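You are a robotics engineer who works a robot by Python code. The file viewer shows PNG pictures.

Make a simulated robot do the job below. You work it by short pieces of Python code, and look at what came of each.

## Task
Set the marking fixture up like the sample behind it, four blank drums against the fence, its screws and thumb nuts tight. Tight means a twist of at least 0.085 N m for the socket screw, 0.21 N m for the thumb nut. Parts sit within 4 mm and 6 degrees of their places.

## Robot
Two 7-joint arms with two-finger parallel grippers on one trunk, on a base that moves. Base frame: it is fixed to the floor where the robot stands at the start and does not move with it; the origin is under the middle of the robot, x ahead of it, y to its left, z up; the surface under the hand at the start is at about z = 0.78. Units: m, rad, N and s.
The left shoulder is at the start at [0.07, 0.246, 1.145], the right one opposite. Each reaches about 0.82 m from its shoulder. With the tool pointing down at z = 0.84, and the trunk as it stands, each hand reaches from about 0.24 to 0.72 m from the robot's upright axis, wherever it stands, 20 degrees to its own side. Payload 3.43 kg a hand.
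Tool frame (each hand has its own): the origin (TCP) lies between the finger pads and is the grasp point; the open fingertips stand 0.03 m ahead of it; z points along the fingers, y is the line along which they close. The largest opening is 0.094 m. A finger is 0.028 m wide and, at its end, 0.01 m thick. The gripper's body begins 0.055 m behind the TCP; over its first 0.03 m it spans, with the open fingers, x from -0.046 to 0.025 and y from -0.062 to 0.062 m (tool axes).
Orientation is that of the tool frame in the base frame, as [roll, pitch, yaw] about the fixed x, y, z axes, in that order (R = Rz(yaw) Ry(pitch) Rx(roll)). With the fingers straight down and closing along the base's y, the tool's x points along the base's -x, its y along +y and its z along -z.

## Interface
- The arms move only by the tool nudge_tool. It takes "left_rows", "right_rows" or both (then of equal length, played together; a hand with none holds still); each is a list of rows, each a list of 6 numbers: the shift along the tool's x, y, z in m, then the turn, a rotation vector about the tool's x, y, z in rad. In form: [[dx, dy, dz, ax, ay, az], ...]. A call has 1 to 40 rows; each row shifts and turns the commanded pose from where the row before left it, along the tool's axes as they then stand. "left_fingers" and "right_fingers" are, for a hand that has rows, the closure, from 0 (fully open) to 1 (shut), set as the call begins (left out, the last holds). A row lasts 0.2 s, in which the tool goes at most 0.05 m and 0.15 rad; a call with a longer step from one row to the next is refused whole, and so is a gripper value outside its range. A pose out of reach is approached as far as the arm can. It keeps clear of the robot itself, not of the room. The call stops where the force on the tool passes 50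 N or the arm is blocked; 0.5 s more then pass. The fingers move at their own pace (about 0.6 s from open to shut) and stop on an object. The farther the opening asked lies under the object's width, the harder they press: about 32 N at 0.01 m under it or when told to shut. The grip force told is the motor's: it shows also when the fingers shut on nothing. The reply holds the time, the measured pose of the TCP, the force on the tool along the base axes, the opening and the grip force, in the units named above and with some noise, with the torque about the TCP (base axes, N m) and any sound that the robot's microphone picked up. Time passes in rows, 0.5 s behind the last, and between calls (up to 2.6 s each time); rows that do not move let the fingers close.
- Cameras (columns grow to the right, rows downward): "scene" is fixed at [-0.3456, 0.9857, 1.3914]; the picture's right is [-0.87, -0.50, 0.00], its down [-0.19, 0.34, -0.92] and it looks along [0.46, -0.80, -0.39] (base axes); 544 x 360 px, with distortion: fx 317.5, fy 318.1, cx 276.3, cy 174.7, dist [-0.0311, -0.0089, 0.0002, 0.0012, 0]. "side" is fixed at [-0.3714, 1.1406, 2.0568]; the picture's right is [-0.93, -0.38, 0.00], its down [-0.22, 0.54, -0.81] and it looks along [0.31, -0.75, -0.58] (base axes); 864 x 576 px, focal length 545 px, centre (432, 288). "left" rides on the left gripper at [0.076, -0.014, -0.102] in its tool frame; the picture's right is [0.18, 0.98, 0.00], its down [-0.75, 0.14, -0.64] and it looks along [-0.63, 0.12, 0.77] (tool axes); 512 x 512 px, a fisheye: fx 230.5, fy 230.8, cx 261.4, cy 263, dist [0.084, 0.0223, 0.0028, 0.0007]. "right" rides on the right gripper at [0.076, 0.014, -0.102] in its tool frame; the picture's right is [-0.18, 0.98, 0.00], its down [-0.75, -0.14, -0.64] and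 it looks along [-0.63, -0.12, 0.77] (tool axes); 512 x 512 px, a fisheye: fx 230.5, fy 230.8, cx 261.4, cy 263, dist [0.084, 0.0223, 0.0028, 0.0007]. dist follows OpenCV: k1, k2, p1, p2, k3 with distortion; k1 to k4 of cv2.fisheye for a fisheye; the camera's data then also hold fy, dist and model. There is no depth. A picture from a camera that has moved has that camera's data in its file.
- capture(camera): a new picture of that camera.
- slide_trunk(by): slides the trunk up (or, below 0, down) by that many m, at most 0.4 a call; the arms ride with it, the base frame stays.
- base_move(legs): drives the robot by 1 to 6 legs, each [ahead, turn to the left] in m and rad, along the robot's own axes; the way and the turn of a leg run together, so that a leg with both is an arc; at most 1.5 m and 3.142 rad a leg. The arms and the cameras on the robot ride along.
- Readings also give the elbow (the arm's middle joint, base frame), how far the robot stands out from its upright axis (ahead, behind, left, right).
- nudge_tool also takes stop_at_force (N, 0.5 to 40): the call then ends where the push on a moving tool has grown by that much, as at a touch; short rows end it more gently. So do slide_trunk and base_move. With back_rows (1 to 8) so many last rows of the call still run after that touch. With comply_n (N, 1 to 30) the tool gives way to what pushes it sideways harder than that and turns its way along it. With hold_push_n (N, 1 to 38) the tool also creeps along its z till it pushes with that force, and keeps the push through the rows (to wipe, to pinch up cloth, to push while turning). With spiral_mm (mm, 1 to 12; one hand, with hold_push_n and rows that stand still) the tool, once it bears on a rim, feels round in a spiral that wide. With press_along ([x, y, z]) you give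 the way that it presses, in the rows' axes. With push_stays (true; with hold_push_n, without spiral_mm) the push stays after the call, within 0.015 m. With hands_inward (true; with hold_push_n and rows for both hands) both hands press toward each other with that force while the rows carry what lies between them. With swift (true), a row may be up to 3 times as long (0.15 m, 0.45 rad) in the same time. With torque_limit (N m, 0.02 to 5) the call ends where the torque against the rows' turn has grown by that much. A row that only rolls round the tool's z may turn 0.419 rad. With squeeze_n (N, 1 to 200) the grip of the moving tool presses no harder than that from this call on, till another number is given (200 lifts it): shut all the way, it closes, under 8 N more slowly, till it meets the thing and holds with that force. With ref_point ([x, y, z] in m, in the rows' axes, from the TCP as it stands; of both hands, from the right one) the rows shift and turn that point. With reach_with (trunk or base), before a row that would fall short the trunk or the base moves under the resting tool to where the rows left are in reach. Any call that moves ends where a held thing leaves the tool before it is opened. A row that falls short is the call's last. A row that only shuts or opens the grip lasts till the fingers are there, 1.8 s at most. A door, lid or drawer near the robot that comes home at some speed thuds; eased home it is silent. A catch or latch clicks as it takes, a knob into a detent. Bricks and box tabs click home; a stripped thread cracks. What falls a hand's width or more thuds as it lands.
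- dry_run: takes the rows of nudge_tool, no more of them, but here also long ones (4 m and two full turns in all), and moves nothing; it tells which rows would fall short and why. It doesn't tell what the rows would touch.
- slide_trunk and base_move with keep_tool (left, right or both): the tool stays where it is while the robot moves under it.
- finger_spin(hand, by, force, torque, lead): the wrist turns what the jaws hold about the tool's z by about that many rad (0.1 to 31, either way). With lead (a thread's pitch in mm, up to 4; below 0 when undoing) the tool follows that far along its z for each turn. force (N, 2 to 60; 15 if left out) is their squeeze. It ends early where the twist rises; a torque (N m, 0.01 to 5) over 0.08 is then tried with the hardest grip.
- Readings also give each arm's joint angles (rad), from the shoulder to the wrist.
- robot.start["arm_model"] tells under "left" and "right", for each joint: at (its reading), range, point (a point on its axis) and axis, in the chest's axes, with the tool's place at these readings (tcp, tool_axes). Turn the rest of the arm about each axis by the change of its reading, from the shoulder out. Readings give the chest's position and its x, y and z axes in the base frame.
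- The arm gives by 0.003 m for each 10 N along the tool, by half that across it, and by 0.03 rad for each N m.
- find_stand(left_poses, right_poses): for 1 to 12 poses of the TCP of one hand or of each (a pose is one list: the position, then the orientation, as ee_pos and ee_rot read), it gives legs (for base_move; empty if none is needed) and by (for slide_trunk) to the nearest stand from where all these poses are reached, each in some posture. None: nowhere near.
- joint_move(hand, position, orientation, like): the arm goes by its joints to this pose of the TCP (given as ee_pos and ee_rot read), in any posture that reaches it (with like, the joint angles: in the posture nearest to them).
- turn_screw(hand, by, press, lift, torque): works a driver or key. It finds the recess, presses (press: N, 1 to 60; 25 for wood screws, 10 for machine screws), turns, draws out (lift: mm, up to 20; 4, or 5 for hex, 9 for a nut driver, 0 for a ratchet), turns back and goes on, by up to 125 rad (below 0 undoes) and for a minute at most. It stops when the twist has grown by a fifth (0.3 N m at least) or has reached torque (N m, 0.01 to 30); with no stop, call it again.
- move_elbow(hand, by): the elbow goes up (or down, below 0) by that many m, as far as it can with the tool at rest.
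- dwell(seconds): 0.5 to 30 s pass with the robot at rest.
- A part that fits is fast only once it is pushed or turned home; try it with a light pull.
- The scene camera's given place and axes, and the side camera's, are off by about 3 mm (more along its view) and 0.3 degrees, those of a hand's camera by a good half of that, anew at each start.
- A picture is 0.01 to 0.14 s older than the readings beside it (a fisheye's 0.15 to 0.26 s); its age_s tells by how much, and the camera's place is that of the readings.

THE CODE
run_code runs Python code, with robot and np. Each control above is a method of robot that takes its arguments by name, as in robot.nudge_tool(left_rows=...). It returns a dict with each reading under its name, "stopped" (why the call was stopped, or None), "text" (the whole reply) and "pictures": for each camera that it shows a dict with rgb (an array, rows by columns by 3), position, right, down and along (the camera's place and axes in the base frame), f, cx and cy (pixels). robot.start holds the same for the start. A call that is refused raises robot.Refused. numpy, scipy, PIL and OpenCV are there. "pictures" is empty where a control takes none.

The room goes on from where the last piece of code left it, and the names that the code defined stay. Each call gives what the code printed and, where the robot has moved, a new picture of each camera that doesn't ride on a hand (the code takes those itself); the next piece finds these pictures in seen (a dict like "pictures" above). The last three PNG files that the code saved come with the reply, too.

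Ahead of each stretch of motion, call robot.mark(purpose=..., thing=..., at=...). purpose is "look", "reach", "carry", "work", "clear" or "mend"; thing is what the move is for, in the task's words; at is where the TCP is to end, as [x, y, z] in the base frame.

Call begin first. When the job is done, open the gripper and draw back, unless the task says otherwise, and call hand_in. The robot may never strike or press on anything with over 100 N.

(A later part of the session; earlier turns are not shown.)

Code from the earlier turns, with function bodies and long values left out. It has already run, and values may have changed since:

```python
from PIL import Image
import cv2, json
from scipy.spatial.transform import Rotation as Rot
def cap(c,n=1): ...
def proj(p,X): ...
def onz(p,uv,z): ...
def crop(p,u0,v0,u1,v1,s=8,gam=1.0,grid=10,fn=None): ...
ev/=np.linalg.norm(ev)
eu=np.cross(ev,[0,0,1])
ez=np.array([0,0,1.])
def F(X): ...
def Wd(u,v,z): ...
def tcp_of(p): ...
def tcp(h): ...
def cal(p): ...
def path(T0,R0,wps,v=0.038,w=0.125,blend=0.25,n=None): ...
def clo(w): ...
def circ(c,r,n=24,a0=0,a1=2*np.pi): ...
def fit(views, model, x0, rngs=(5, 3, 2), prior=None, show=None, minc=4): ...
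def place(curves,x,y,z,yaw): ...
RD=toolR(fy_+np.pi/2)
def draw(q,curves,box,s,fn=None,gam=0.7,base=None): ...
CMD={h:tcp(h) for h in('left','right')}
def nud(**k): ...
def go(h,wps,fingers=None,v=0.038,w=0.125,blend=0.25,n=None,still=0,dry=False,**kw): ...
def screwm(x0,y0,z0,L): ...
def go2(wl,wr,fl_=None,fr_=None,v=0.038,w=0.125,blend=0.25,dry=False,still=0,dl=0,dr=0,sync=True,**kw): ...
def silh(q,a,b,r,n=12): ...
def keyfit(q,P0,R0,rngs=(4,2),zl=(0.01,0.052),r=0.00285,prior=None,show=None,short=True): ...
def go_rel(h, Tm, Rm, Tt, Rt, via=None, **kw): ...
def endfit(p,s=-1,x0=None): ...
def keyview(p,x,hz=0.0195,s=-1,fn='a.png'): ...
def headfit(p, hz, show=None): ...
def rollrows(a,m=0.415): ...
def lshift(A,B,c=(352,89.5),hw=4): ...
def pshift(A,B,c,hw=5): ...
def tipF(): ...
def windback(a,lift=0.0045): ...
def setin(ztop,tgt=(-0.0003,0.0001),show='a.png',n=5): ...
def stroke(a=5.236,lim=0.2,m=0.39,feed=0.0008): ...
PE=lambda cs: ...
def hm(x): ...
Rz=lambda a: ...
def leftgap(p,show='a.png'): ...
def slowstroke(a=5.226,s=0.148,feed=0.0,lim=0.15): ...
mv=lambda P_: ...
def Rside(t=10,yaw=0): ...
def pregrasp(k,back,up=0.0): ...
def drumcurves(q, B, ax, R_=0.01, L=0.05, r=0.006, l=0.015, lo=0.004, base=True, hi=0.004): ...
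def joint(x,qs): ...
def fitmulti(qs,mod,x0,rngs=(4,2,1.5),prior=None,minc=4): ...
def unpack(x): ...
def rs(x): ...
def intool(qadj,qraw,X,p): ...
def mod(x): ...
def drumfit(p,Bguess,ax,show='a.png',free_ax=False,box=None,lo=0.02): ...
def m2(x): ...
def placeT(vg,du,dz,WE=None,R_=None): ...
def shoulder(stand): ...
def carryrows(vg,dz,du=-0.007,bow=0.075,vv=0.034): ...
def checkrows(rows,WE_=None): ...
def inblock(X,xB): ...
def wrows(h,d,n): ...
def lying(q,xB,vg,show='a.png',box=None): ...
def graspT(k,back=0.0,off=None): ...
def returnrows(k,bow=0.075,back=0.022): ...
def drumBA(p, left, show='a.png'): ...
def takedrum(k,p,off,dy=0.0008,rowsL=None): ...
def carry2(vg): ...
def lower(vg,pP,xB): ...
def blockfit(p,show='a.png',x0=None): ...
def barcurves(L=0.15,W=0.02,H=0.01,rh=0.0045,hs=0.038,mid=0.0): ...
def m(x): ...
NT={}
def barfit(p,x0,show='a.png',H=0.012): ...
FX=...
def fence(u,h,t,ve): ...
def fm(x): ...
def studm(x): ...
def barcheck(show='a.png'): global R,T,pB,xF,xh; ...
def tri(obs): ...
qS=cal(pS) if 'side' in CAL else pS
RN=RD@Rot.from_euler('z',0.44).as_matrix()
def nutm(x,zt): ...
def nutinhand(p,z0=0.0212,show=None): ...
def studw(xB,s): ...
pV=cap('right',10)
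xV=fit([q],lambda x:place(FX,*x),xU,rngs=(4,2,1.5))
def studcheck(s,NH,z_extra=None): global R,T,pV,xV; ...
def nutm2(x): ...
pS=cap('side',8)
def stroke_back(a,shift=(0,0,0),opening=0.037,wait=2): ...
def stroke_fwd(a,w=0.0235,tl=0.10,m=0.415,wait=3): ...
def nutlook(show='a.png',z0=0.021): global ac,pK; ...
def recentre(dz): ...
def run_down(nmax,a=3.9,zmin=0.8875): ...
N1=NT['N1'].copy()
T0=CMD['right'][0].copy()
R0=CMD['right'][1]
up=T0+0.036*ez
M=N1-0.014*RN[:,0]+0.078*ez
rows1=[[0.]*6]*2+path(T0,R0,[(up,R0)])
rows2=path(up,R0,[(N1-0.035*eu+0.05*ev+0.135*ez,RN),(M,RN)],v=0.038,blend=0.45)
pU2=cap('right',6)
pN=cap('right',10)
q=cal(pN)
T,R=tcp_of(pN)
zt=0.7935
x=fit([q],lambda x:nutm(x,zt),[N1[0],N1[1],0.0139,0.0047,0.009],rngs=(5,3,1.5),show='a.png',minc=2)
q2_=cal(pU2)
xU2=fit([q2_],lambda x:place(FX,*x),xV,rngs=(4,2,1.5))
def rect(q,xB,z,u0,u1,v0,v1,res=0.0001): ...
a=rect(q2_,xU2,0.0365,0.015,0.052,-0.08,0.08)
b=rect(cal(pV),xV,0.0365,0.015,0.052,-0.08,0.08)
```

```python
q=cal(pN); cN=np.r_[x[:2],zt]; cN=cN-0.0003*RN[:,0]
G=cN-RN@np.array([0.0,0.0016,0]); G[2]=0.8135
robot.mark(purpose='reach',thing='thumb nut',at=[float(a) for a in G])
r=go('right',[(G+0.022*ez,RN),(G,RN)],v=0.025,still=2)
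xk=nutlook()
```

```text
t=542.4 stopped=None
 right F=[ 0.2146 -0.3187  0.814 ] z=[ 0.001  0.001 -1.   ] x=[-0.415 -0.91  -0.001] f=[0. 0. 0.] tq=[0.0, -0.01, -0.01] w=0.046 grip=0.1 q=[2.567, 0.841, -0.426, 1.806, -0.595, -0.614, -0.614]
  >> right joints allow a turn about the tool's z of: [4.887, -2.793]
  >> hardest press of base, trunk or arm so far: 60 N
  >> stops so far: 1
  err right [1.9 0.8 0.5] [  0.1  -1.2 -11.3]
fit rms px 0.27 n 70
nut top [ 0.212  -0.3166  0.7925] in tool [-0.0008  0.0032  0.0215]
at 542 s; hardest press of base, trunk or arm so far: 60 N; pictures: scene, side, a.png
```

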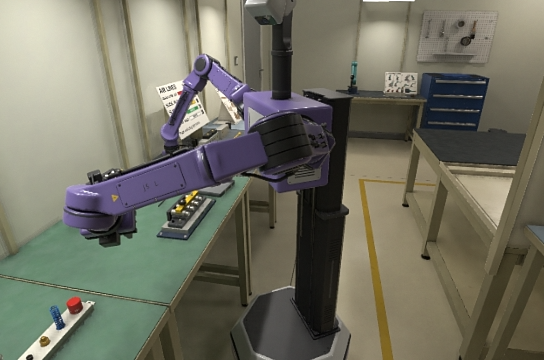

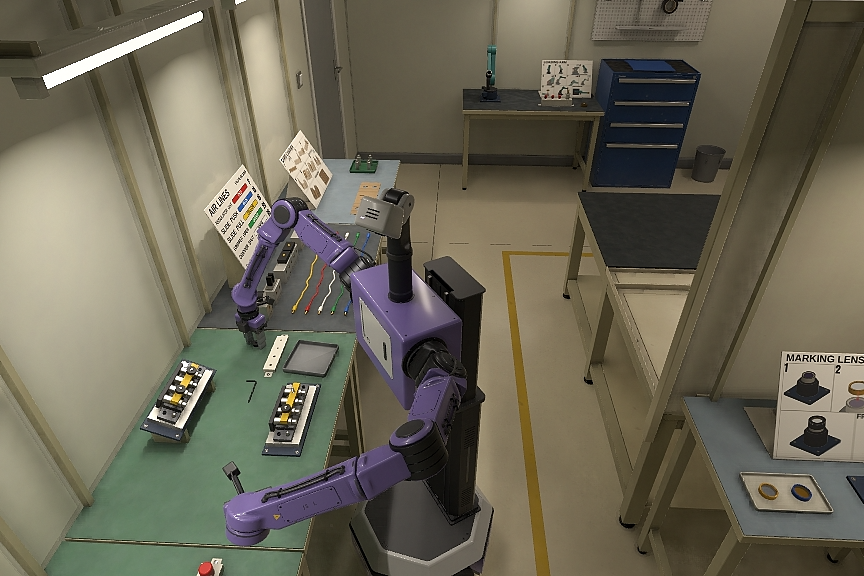

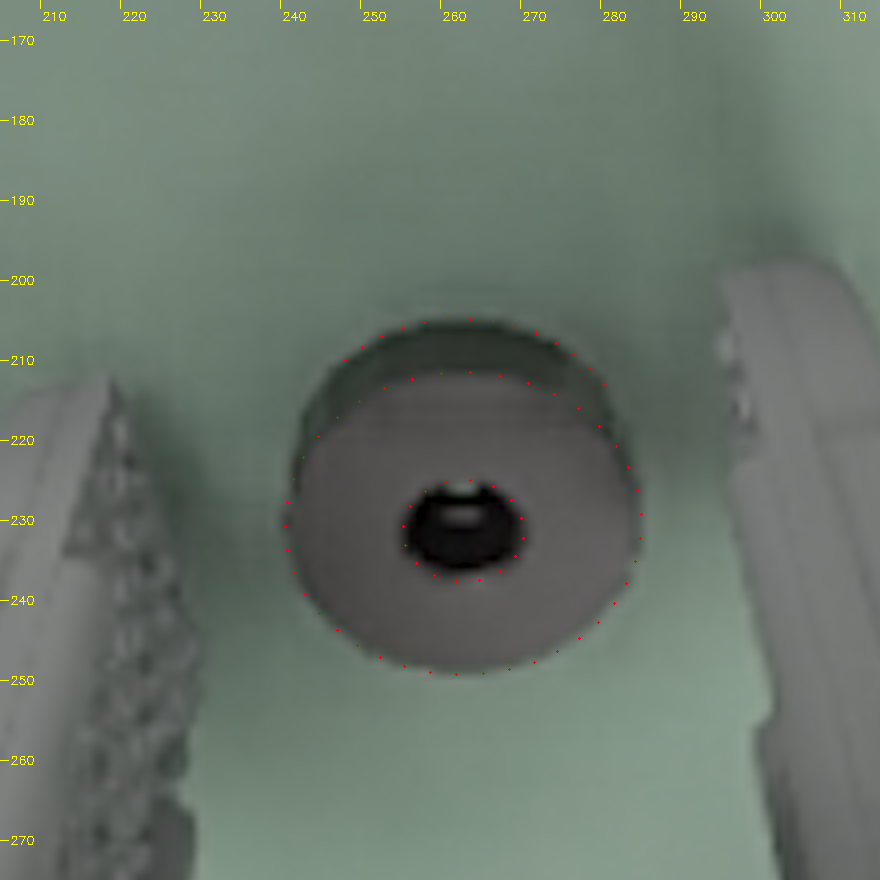

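```python
T,R=tcp_of(pK)
robot.mark(purpose='reach',thing='thumb nut',at=[float(a) for a in T+R@np.array([0.0002,0.0014,0.0007])])
r=nud(right_rows=[[0.0002,0.0014,0.0007,0,0,0]]+[[0.]*6]*3,right_fingers=clo(0.014))
xk=nutlook('c.png'); T,R=tcp_of(pK); nh=R.T@(xk-T)
if 0.024<r['right_width']<0.029:
    NH=np.array([nh[0]+0.0011,0.0016,nh[2]+0.0125]); print(NH)
    S=place([(np.array([[-0.0012,-0.037,0.0683]]),np.array([[1.,0,0]]))],*xV)[0][0][0]; H=S-RD@NH+0.006*ez; print(F(H))
    T0=CMD['right'][0].copy()
    wps=[(T0+0.07*ez+0.005*ev,RN),(Wd(0.13,-0.21,0.932),RN),(H+0.026*ez+0.025*eu-0.03*ev,RD),(H,RD)]
    rows=path(T0,CMD['right'][1],wps,v=0.036,blend=0.45)
    T,R=CMD['right']
    for row in rows:
        T=T+R@np.array(row[:3]); R=R@Rot.from_rotvec(row[3:]).as_matrix(); print(F(T).round(3),end=' ')
    d=robot.dry_run(right_rows=rows)['text']; print(d)
    if 'every row' in d:
        robot.mark(purpose='carry',thing='thumb nut',at=[float(a) for a in H])
        r=nud(right_rows=rows+[[0.]*6]*2)
        n,cR=studcheck(-1,NH); q=cal(pV)
        draw(q,place(FX+[circ((-0.0012,-0.037,0.050),0.004,14)],*xV),(180,70,320,270),5,'a.png')
        crop(pV,225,175,295,255,12,0.6,10,'b.png')
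```

```text
t=543.3 stopped=None
 right F=[ 0.2133 -0.3183  0.8135] z=[ 0.001  0.001 -1.   ] x=[-0.414 -0.91  -0.001] f=[-0.7  0.4  2.2] tq=[0.0, 0.02, -0.02] w=0.0264 grip=31.8 q=[2.566, 0.841, -0.426, 1.806, -0.597, -0.611, -0.616]
  >> right joints allow a turn about the tool's z of: [4.887, -2.793]
  >> hardest press of base, trunk or arm so far: 60 N
  >> stops so far: 1
  err right [1.2 0.5 0.5] [  0.3  -0.8 -10.1]
fit rms px 0.4 n 69
nut top [ 0.2122 -0.3171  0.7929] in tool [-0.0006  0.0015  0.0206]
[0.00047512 0.0016     0.0330835 ]
[-0.00154024 -0.03485086  0.91081225]
[ 0.212 -0.318  0.82 ] [ 0.212 -0.317  0.841] [ 0.209 -0.311  0.872] [ 0.196 -0.293  0.892] [ 0.176 -0.268  0.905] [ 0.156 -0.243  0.917] [ 0.135 -0.217  0.927] [ 0.115 -0.19   0.932] [ 0.094 -0.162  0.934] [ 0.074 -0.134  0.935] [ 0.053 -0.106  0.935] [ 0.033 -0.078  0.935] [ 0.013 -0.053  0.925] [ 0.002 -0.039  0.915] [-0.002 -0.035  0.911] every row is in reach
t=546.8 stopped=None
 right F=[ 0.     -0.0381  0.9093] z=[-0.001  0.002 -1.   ] x=[ 0.011 -1.    -0.002] f=[ 0.3  0.6 -0.4] tq=[0.01, -0.02, -0.02] w=0.0264 grip=32.0 q=[2.728, 0.089, 0.29, 2.402, -0.382, -0.473, -0.202]
  >> right joints allow a turn about the tool's z of: [2.443, -3.665]
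  >> hardest press of base, trunk or arm so far: 60 N
  >> stops so far: 1
  err right [ 1.6 -3.2 -1.5] [-1.  -1.7 -9.6]
fit rms px 0.32 n 117
fit rms px 0.37 n 61
block [-0.0026  0.0022  0.8026] bar [-0.0008  0.0018  0.0462]
nut in block [ 0.0011 -0.0407  0.0737]
at 547 s; hardest press of base, trunk or arm so far: 60 N; pictures: scene, side, c.png, a.png, b.png
```

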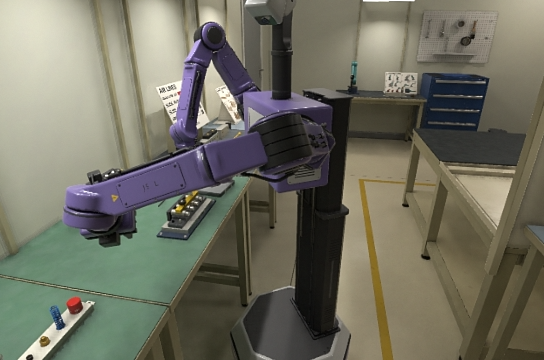

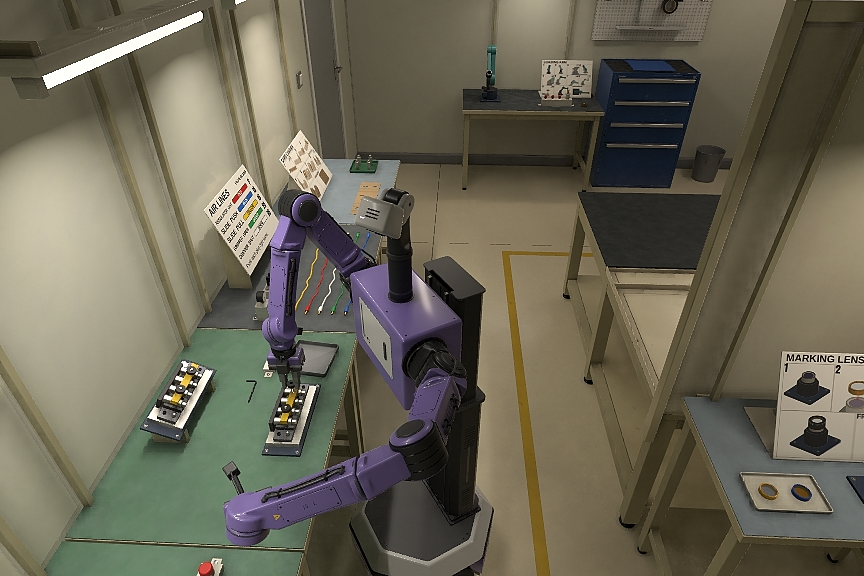

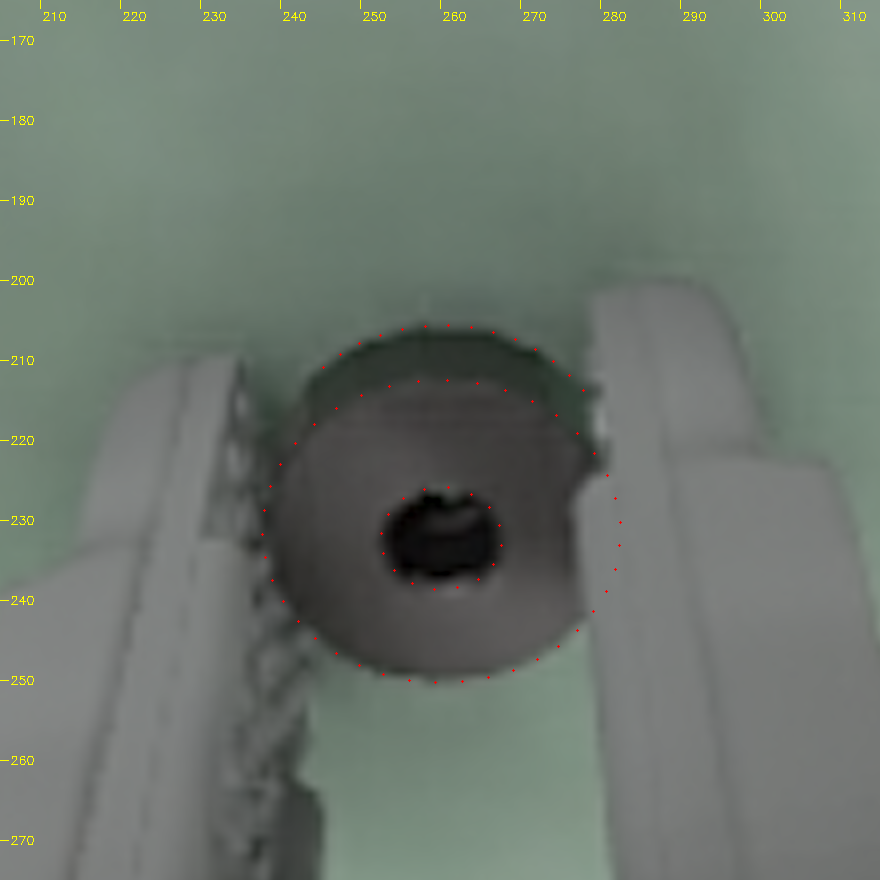

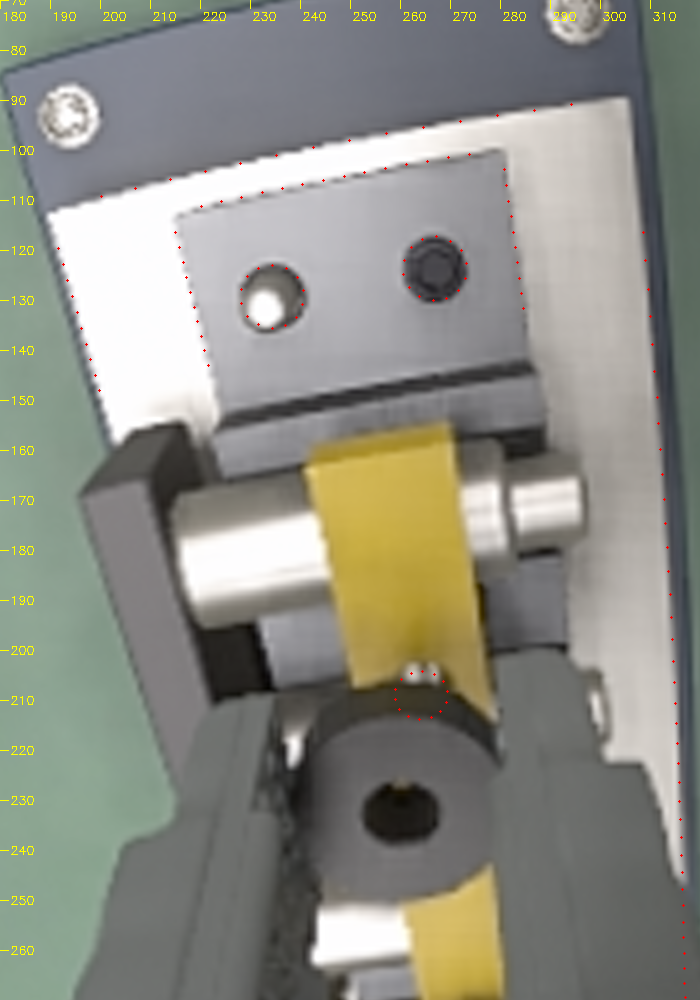

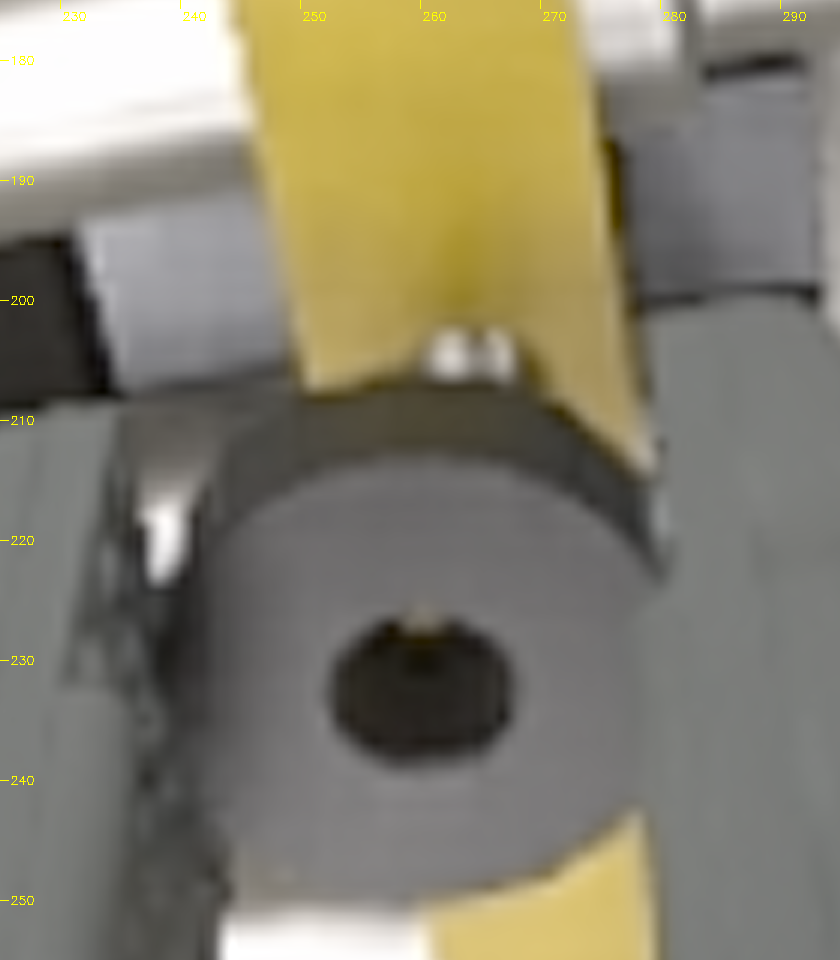

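```python
hl=onz(q,np.array([264.2,202.6]),xV[2]+0.050); print('stud base near edge',inblock(hl,xV).round(4))
robot.mark(purpose='carry',thing='thumb nut',at=[float(a) for a in T-0.0018*eu+0.0028*ev-0.016*ez])
r=nud(right_rows=wrows('right',-0.0008*eu+0.0009*ev-0.0032*ez,2)+[[0.]*6]*2)
n,cR=studcheck(-1,NH); q=cal(pV)
crop(pV,225,175,295,255,12,0.6,10,'b.png')
```

```text
stud base near edge [-0.0021 -0.0423  0.05  ]
t=547.7 stopped=None
 right F=[-0.0018 -0.0351  0.9061] z=[-0.     0.002 -1.   ] x=[ 0.009 -1.    -0.002] f=[ 0.2 -0.5 -0.1] tq=[0.01, 0.0, 0.0] w=0.0264 grip=32.2 q=[2.721, 0.08, 0.297, 2.4, -0.38, -0.463, -0.197]
  >> right joints allow a turn about the tool's z of: [2.443, -3.665]
  >> hardest press of base, trunk or arm so far: 60 N
  >> stops so far: 1
  err right [-0.1  0.2 -0.9] [ 0.  -2.2 -6.1]
fit rms px 0.29 n 118
fit rms px 0.4 n 62
block [-0.002   0.0018  0.8018] bar [-0.0011  0.0003  0.0523]
nut in block [-0.0013 -0.0373  0.0712]
at 548 s; hardest press of base, trunk or arm so far: 60 N; pictures: scene, side, b.png
```

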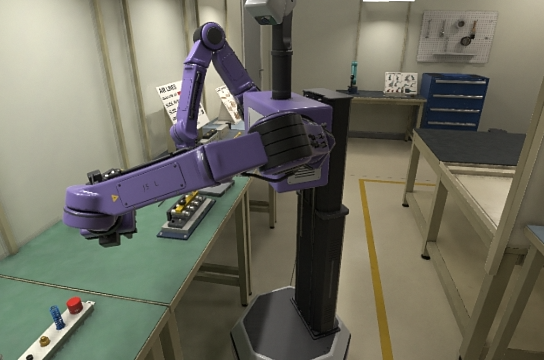

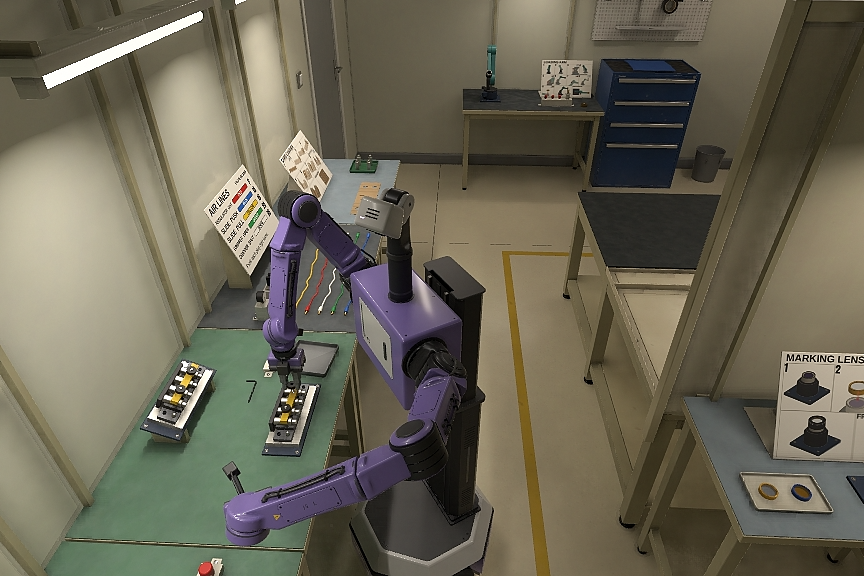

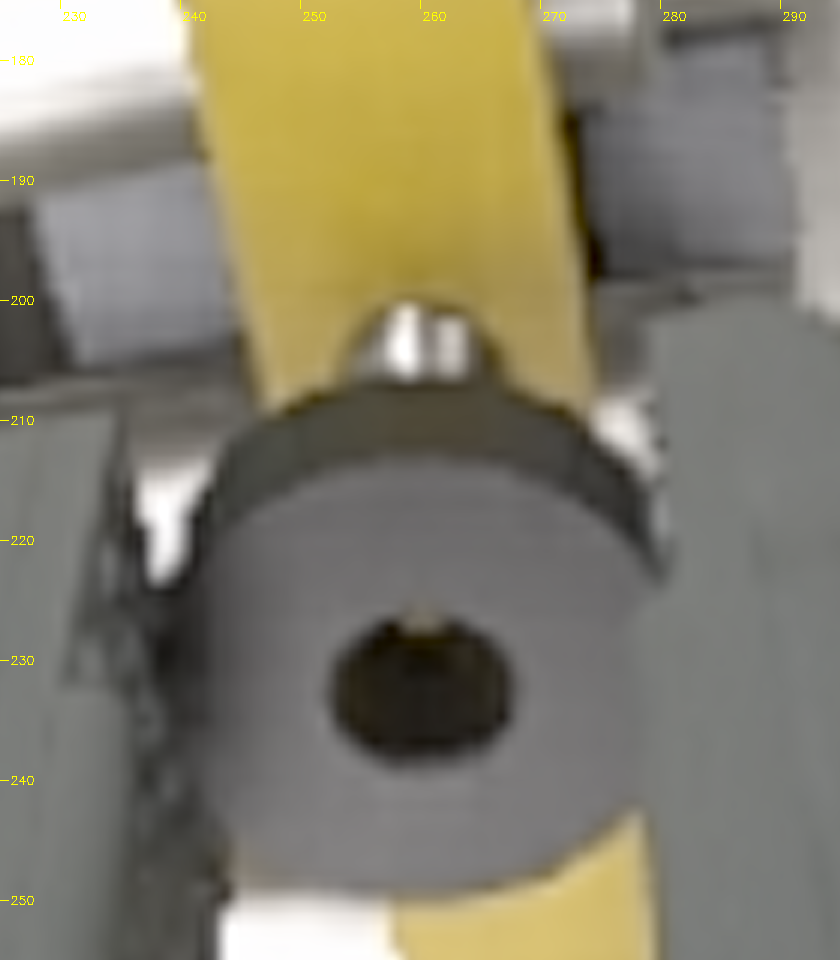

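```python
r=nud(right_rows=wrows('right',-0.0004*ev-0.001*ez,1)+wrows('right',-0.016*ez,8),stop_at_force=6)
n,cR=studcheck(-1,NH)
crop(pV,225,175,295,255,12,0.6,10,'b.png')
```

```text
t=548.9 stopped=stopped in row 4 (right hand): the force on the tool changed by as much as was asked; the commanded pose now lies on the row's line, as far along as the tool got
 right F=[-0.0024 -0.0346  0.9072] z=[-0.     0.003 -1.   ] x=[ 0.01  -1.    -0.003] f=[0.9 0.1 1.5] tq=[-0.01, 0.0, 0.01] w=0.0264 grip=31.9 q=[2.717, 0.075, 0.298, 2.402, -0.382, -0.456, -0.195]
  >> right joints allow a turn about the tool's z of: [2.269, -3.665]
  >> hardest press of base, trunk or arm so far: 60 N
  >> stops so far: 1
  >> stopped in row 4 (right hand): the force on the tool changed by as much as was asked; the commanded pose now lies on the row's line, as far along as the tool got
  err right [-0.7  0.9 17.6] [-0.1 -2.1 -6.1]
fit rms px 0.29 n 114
fit rms px 0.58 n 60
block [-0.0014  0.0023  0.8054] bar [-0.001   0.001   0.0489]
nut in block [-0.0025 -0.0374  0.0688]
at 549 s; hardest press of base, trunk or arm so far: 60 N; pictures: scene, side, b.png
```

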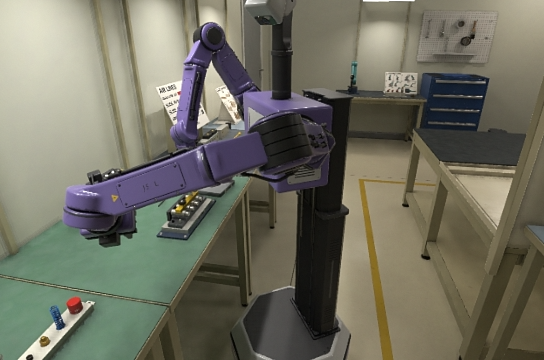

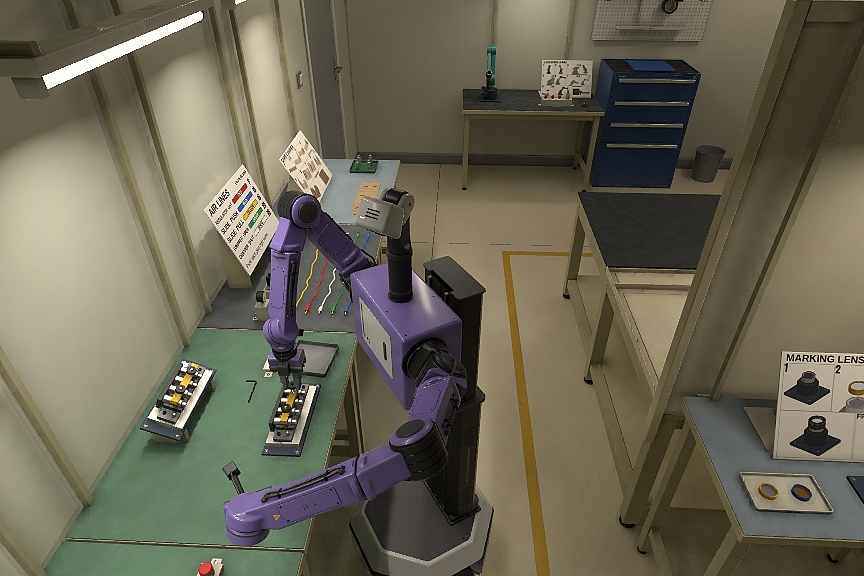

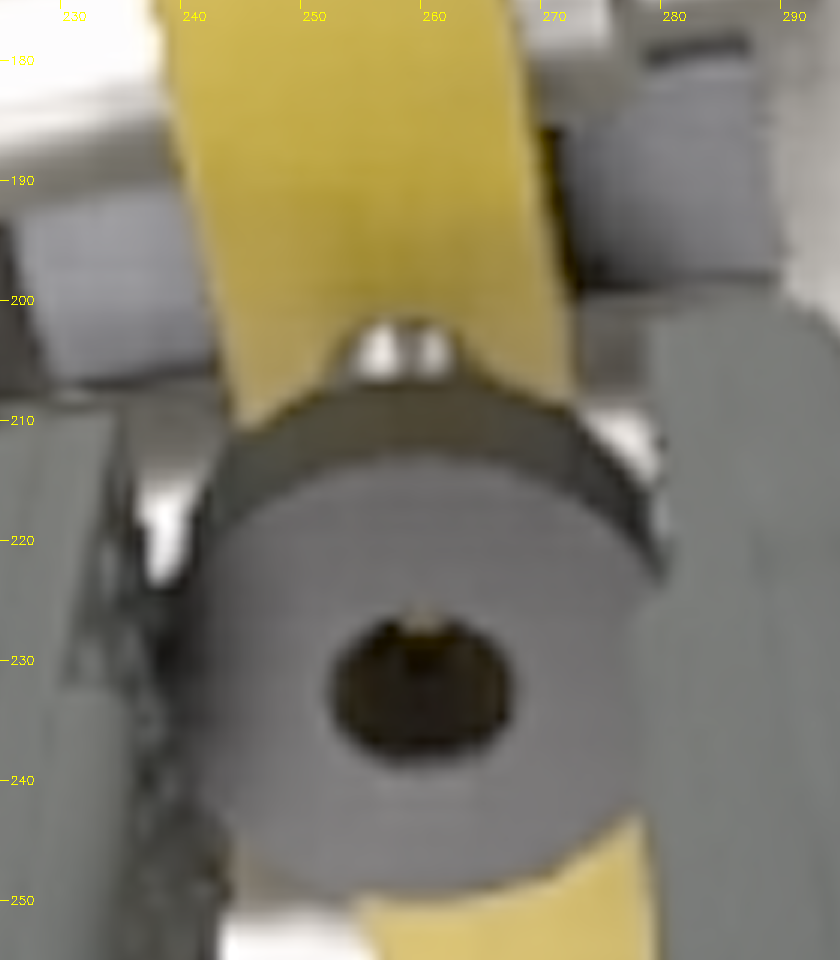

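```python
r=nud(right_rows=wrows('right',0.0016*eu-0.0005*ev+0.0003*ez,1)+[[0.]*6]+wrows('right',-0.0145*ez,8),stop_at_force=6)
n,cR=studcheck(-1,NH)
crop(pV,225,175,295,255,12,0.6,10,'b.png')
```

```text
t=551.6 stopped=stopped in row 10 (right hand): the force on the tool changed by as much as was asked; the commanded pose now lies on the row's line, as far along as the tool got
 right F=[-3.000e-04 -3.580e-02  8.941e-01] z=[ 0.     0.002 -1.   ] x=[ 0.011 -1.    -0.002] f=[ 0.2 -0.1  0.2] tq=[-0.06, -0.01, 0.04] w=0.0264 grip=32.0 q=[2.677, 0.052, 0.284, 2.391, -0.403, -0.412, -0.204]
  >> right joints allow a turn about the tool's z of: [2.269, -3.665]
  >> hardest press of base, trunk or arm so far: 60 N
  >> stops so far: 1
  >> stopped in row 10 (right hand): the force on the tool changed by as much as was asked; the commanded pose now lies on the row's line, as far along as the tool got
  err right [ 0.5 -0.7  1.1] [ 0.3 -1.1 -5.8]
fit rms px 0.36 n 115
fit rms px 0.39 n 57
block [-0.001   0.0019  0.804 ] bar [-0.001   0.0015  0.0475]
nut in block [-0.0007 -0.0382  0.057 ]
at 552 s; hardest press of base, trunk or arm so far: 60 N; pictures: scene, side, b.png
```

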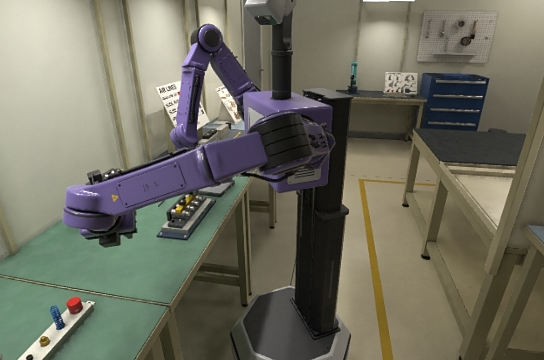

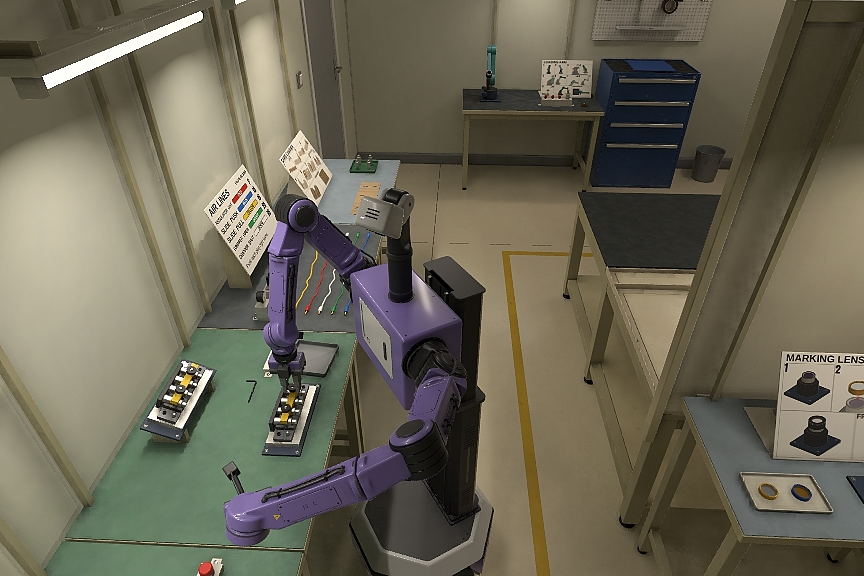

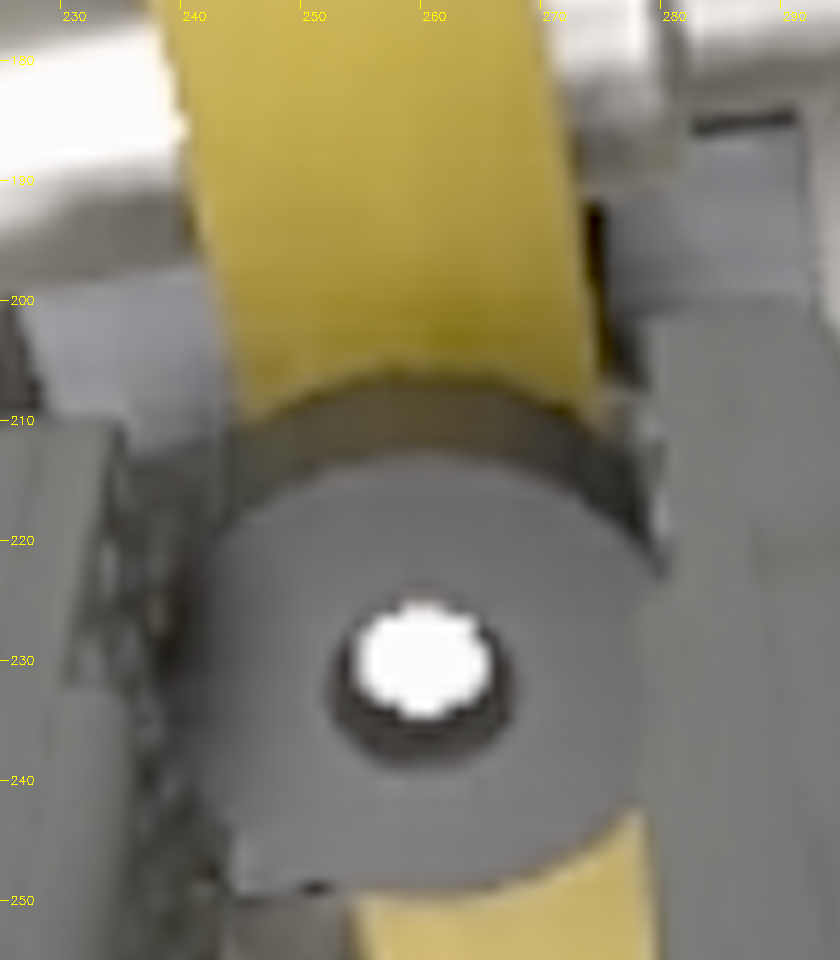

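```python
T,R=tcp('right'); AX=Wd(-0.0003,-0.0360,0)
robot.mark(purpose='work',thing='thumb nut',at=[float(a) for a in T-0.0055*ez])
r=nud(right_rows=[[0,0,0.0010,0,0,0.0]]+rollrows(0.75),torque_limit=0.15)
r=stroke_back(3.9,recentre(0.0002))
xk=nutlook('b.png')
r=nud(right_rows=[[0.]*6]*2+[[0,0,0.0007,0,0,0]]+rollrows(3.9),right_fingers=clo(0.0235),torque_limit=0.12)
xk=nutlook()
```

```text
t=553.0 stopped=None
 right F=[-1.000e-04 -3.590e-02  8.937e-01] z=[-0.001  0.002 -1.   ] x=[-0.674 -0.739 -0.001] f=[ 3.4 -4.   2.4] tq=[-0.04, 0.03, 0.0] w=0.0264 grip=31.6 q=[2.71, -0.07, 0.257, 2.389, -0.051, -0.37, 0.22]
  >> right joints allow a turn about the tool's z of: [1.571, -4.363]
  >> hardest press of base, trunk or arm so far: 60 N
  >> stops so far: 1
  err right [ 0.2 -0.   0.6] [-0.9 -0.3 -3.7]
t=557.2 stopped=None
 right F=[-0.0011 -0.0357  0.8937] z=[ 0.004 -0.002 -1.   ] x=[-0.023  1.    -0.002] f=[ 0.3 -0.   0.7] tq=[-0.03, -0.01, 0.01] w=0.0371 grip=0.1 q=[2.37, 0.691, 0.576, 2.393, -1.126, -1.038, -2.56]
  >> right joints allow a turn about the tool's z of: [5.585, -0.524]
  >> hardest press of base, trunk or arm so far: 60 N
  >> stops so far: 1
  err right [-0.8  0.3  0.9] [-4.  -3.8 -7.8]
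fit rms px 0.51 n 70
nut top [ 8.000e-04 -3.730e-02  8.736e-01] in tool [-0.0016  0.0019  0.0201]
t=560.5 stopped=None
 right F=[-2.000e-04 -3.700e-02  8.915e-01] z=[ 0.004  0.001 -1.   ] x=[-0.677 -0.736 -0.004] f=[ 3.2 -1.7 -1.1] tq=[0.01, 0.07, 0.04] w=0.0272 grip=13.5 q=[2.709, -0.07, 0.258, 2.395, -0.065, -0.358, 0.234]
  >> right joints allow a turn about the tool's z of: [1.571, -4.363]
  >> hardest press of base, trunk or arm so far: 60 N
  >> stops so far: 1
  err right [ 0.4 -1.1 -1. ] [ 2.  -2.9  1.5]
fit rms px 0.56 n 70
nut top [-6.000e-04 -3.550e-02  8.724e-01] in tool [-0.0007  0.0013  0.0191]
at 561 s; hardest press of base, trunk or arm so far: 60 N; pictures: scene, side, b.png, a.png
```

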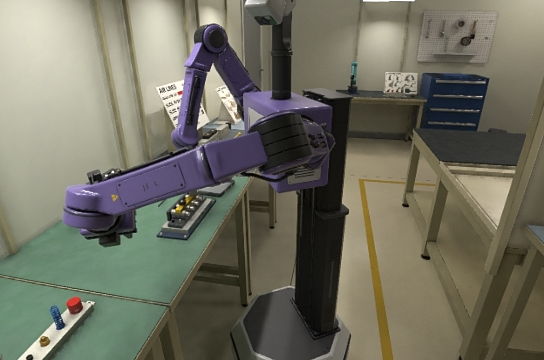

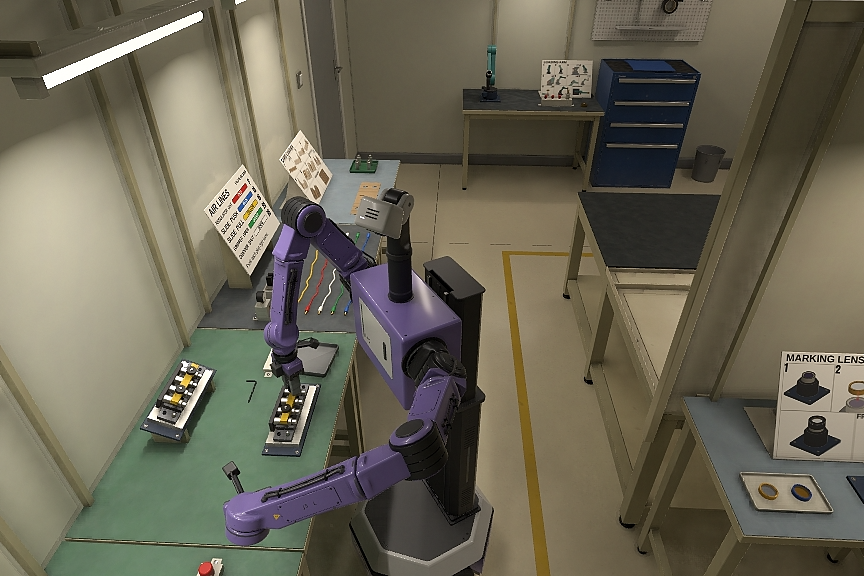

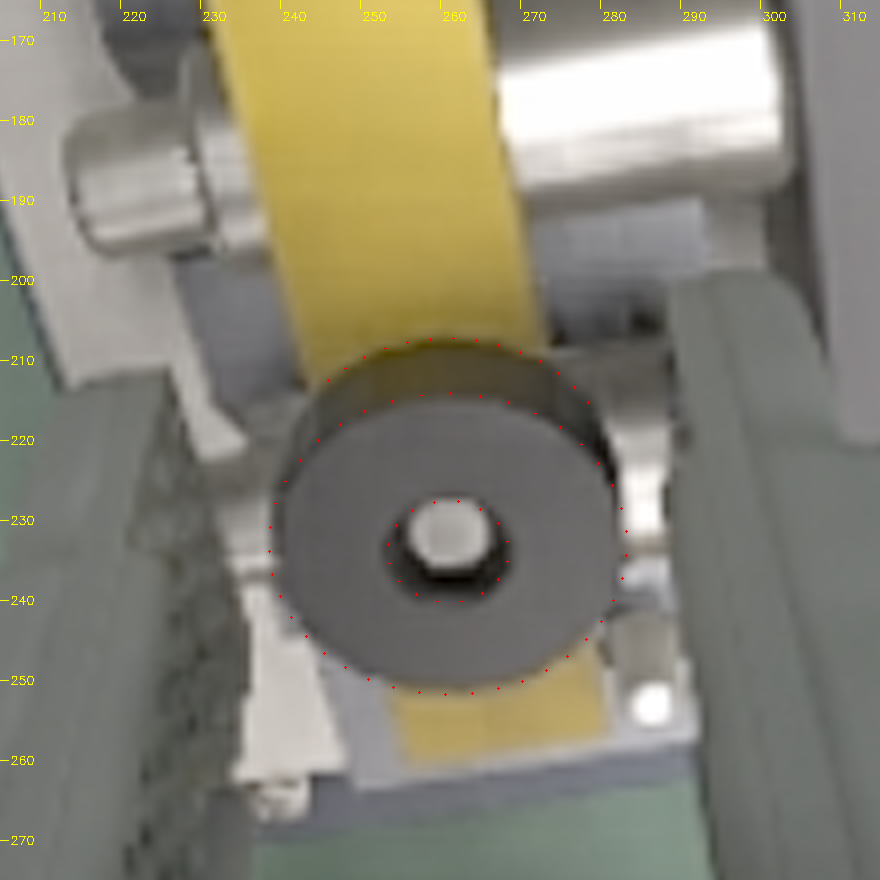

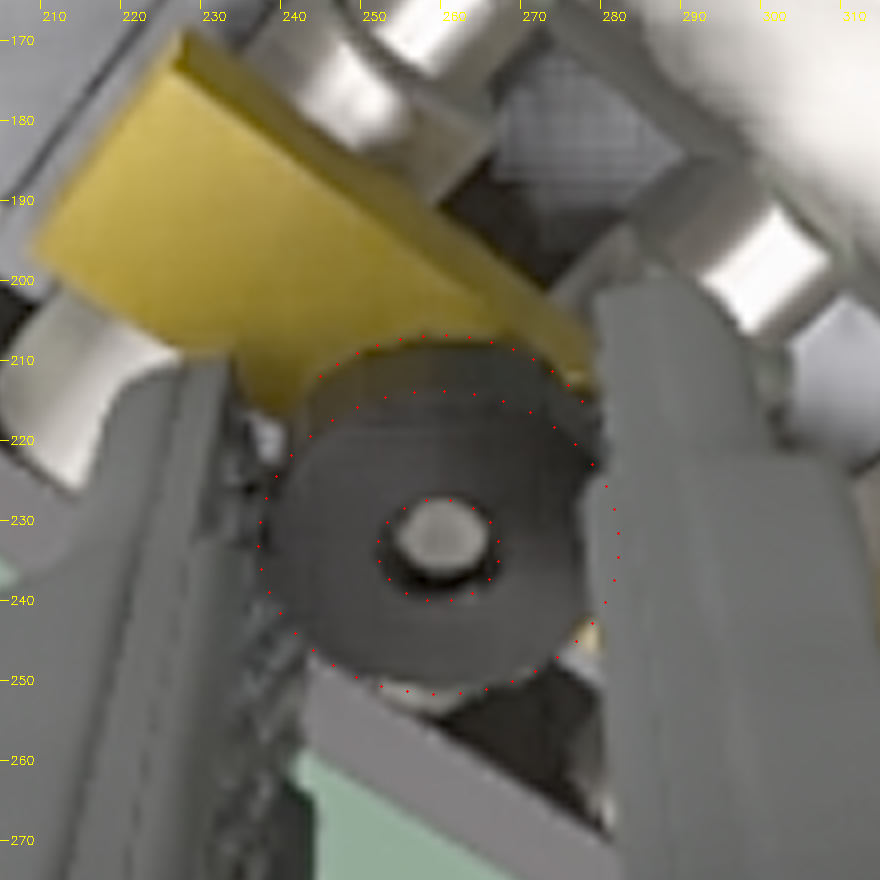

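```python
AX=Wd(-0.0001,-0.0365,0)
r=run_down(7,a=3.9,zmin=0.8885)
xk=nutlook()
```

```text
t=564.0 stopped=None
 right F=[-1.000e-04 -3.590e-02  8.913e-01] z=[ 0.004 -0.004 -1.   ] x=[-0.022  1.    -0.004] f=[ 0.8 -0.2 -0.6] tq=[0.0, -0.02, -0.01] w=0.0372 grip=0.1 q=[2.358, 0.695, 0.578, 2.391, -1.14, -1.04, -2.552]
  >> right joints allow a turn about the tool's z of: [5.585, -0.524]
  >> hardest press of base, trunk or arm so far: 60 N
  >> stops so far: 1
  err right [-0.   0.6 -0.7] [-3.1 -4.7 -5.6]
t=568.1 stopped=None
 right F=[-5.000e-04 -3.570e-02  8.914e-01] z=[-0.002  0.002 -1.   ] x=[-0.673 -0.74  -0.001] f=[-1.1 -1.4  0.4] tq=[0.03, 0.06, -0.01] w=0.0269 grip=12.5 q=[2.698, -0.061, 0.253, 2.391, -0.075, -0.358, 0.23]
  >> right joints allow a turn about the tool's z of: [1.745, -4.363]
  >> hardest press of base, trunk or arm so far: 60 N
  >> stops so far: 1
  err right [-0.3  0.6 -0.2] [-4.1  0.  -2.7]
t=572.2 stopped=None
 right F=[-0.0009 -0.0355  0.8905] z=[ 0.001 -0.005 -1.   ] x=[-0.02   1.    -0.005] f=[0.9 0.4 0.1] tq=[0.02, 0.0, 0.03] w=0.0368 grip=0.0 q=[2.347, 0.7, 0.586, 2.388, -1.141, -1.049, -2.546]
  >> right joints allow a turn about the tool's z of: [5.76, -0.524]
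  >> hardest press of base, trunk or arm so far: 60 N
  >> stops so far: 1
  err right [-0.8  1.  -0.5] [-0.2 -5.2 -1.5]
t=576.0 stopped=None
 right F=[ 4.000e-04 -3.600e-02  8.908e-01] z=[-0.003  0.003 -1.   ] x=[-0.677 -0.736 -0.001] f=[-0.8  0.1  0.5] tq=[0.0, -0.02, -0.02] w=0.027 grip=10.1 q=[2.693, -0.051, 0.255, 2.389, -0.112, -0.36, 0.269]
  >> right joints allow a turn about the tool's z of: [1.745, -4.363]
  >> hardest press of base, trunk or arm so far: 60 N
  >> stops so far: 1
  err right [0.8 0.1 0. ] [-5.5 -0.6  3.5]
t=580.1 stopped=None
 right F=[ 4.000e-04 -3.700e-02  8.913e-01] z=[ 0.003 -0.003 -1.   ] x=[-0.014  1.    -0.003] f=[ 0.3 -0.4 -0.1] tq=[-0.03, 0.01, -0.02] w=0.0367 grip=0.1 q=[2.356, 0.702, 0.576, 2.393, -1.147, -1.042, -2.545]
  >> right joints allow a turn about the tool's z of: [5.76, -0.524]
  >> hardest press of base, trunk or arm so far: 60 N
  >> stops so far: 1
  err right [ 0.5 -0.5  1.1] [-2.5 -3.2  3.5]
t=583.5 stopped=None
 right F=[-0.0011 -0.0376  0.8901] z=[-0.002  0.004 -1.   ] x=[-0.681 -0.732 -0.001] f=[-3.   2.7  0.2] tq=[0.14, 0.17, 0.03] w=0.0271 grip=11.2 q=[2.69, -0.044, 0.255, 2.388, -0.136, -0.36, 0.291]
  >> right joints allow a turn about the tool's z of: [1.745, -4.363]
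  >> hardest press of base, trunk or arm so far: 60 N
  >> stops so far: 1
  err right [-1.2 -0.9 -0.5] [-4.9 -1.3  7.7]
t=587.3 stopped=None
 right F=[-8.000e-04 -3.720e-02  8.899e-01] z=[ 0.004 -0.003 -1.   ] x=[-0.021  1.    -0.003] f=[-1.  -1.3  0.2] tq=[-0.03, 0.01, -0.01] w=0.0373 grip=0.1 q=[2.356, 0.696, 0.578, 2.393, -1.145, -1.042, -2.55]
  >> right joints allow a turn about the tool's z of: [5.76, -0.524]
  >> hardest press of base, trunk or arm so far: 60 N
  >> stops so far: 1
  err right [-0.7 -0.7 -0.1] [-3.2 -2.6 -3.7]
t=590.9 stopped=None
 right F=[-4.000e-04 -3.620e-02  8.887e-01] z=[-0.002  0.004 -1.   ] x=[-0.68  -0.733 -0.001] f=[0.6 2.4 0.1] tq=[0.03, 0.01, -0.01] w=0.0268 grip=10.2 q=[2.691, -0.047, 0.257, 2.391, -0.127, -0.356, 0.283]
  >> right joints allow a turn about the tool's z of: [1.745, -4.363]
  >> hardest press of base, trunk or arm so far: 60 N
  >> stops so far: 1
  err right [-0.   0.5 -1.2] [-5.8 -1.1  7.2]
t=594.5 stopped=None
 right F=[-2.000e-04 -3.490e-02  8.894e-01] z=[ 0.001 -0.006 -1.   ] x=[-0.022  1.    -0.006] f=[-0.3  0.4  0.1] tq=[-0.01, -0.01, -0.03] w=0.0367 grip=0.2 q=[2.339, 0.71, 0.59, 2.388, -1.147, -1.058, -2.55]
  >> right joints allow a turn about the tool's z of: [5.76, -0.524]
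  >> hardest press of base, trunk or arm so far: 60 N
  >> stops so far: 1
  err right [-0.1  1.6  0.1] [-0.  -4.6 -4.1]
t=598.7 stopped=None
 right F=[-8.000e-04 -3.610e-02  8.891e-01] z=[-0.     0.001 -1.   ] x=[-0.678 -0.735 -0.001] f=[-1.6  1.3 -2.5] tq=[0.0, 0.0, -0.05] w=0.0272 grip=11.3 q=[2.688, -0.04, 0.258, 2.389, -0.159, -0.36, 0.312]
  >> right joints allow a turn about the tool's z of: [1.745, -4.363]
  >> hardest press of base, trunk or arm so far: 60 N
  >> stops so far: 1
  err right [-0.7 -0.2 -0.3] [-2.8 -1.2  5.4]
t=602.3 stopped=None
 right F=[ 3.000e-04 -3.600e-02  8.899e-01] z=[ 0.003 -0.005 -1.   ] x=[-0.019  1.    -0.005] f=[ 0.6  0.1 -0.2] tq=[0.02, 0.0, -0.02] w=0.0375 grip=0.2 q=[2.334, 0.721, 0.597, 2.391, -1.152, -1.072, -2.534]
  >> right joints allow a turn about the tool's z of: [5.934, -0.524]
  >> hardest press of base, trunk or arm so far: 60 N
  >> stops so far: 1
  err right [0.4 0.5 1.1] [-1.3 -2.7 -0.5]
t=605.6 stopped=stopped in row 13 (right hand): the torque grew by the amount asked; the commanded pose is now the measured one
 right F=[-0.0014 -0.0356  0.8897] z=[-0.001  0.005 -1.   ] x=[ 0.15  -0.989 -0.005] f=[-3.1  5.1 -0.4] tq=[0.03, -0.01, -0.1] w=0.0267 grip=10.9 q=[2.642, 0.126, 0.3, 2.393, -0.604, -0.438, -0.164]
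  >> right joints allow a turn about the tool's z of: [2.793, -3.491]
  >> hardest press of base, trunk or arm so far: 60 N
  >> stops so far: 1
  >> stopped in row 13 (right hand): the torque grew by the amount asked; the commanded pose is now the measured one
  err right [-1.5  0.7  0.5] [  -4.7   -6.9 -890.4]
fit rms px 0.43 n 67
nut top [-0.0032 -0.0341  0.868 ] in tool [-0.0016  0.0016  0.0217]
at 606 s; hardest press of base, trunk or arm so far: 60 N; pictures: scene, side, a.png
```

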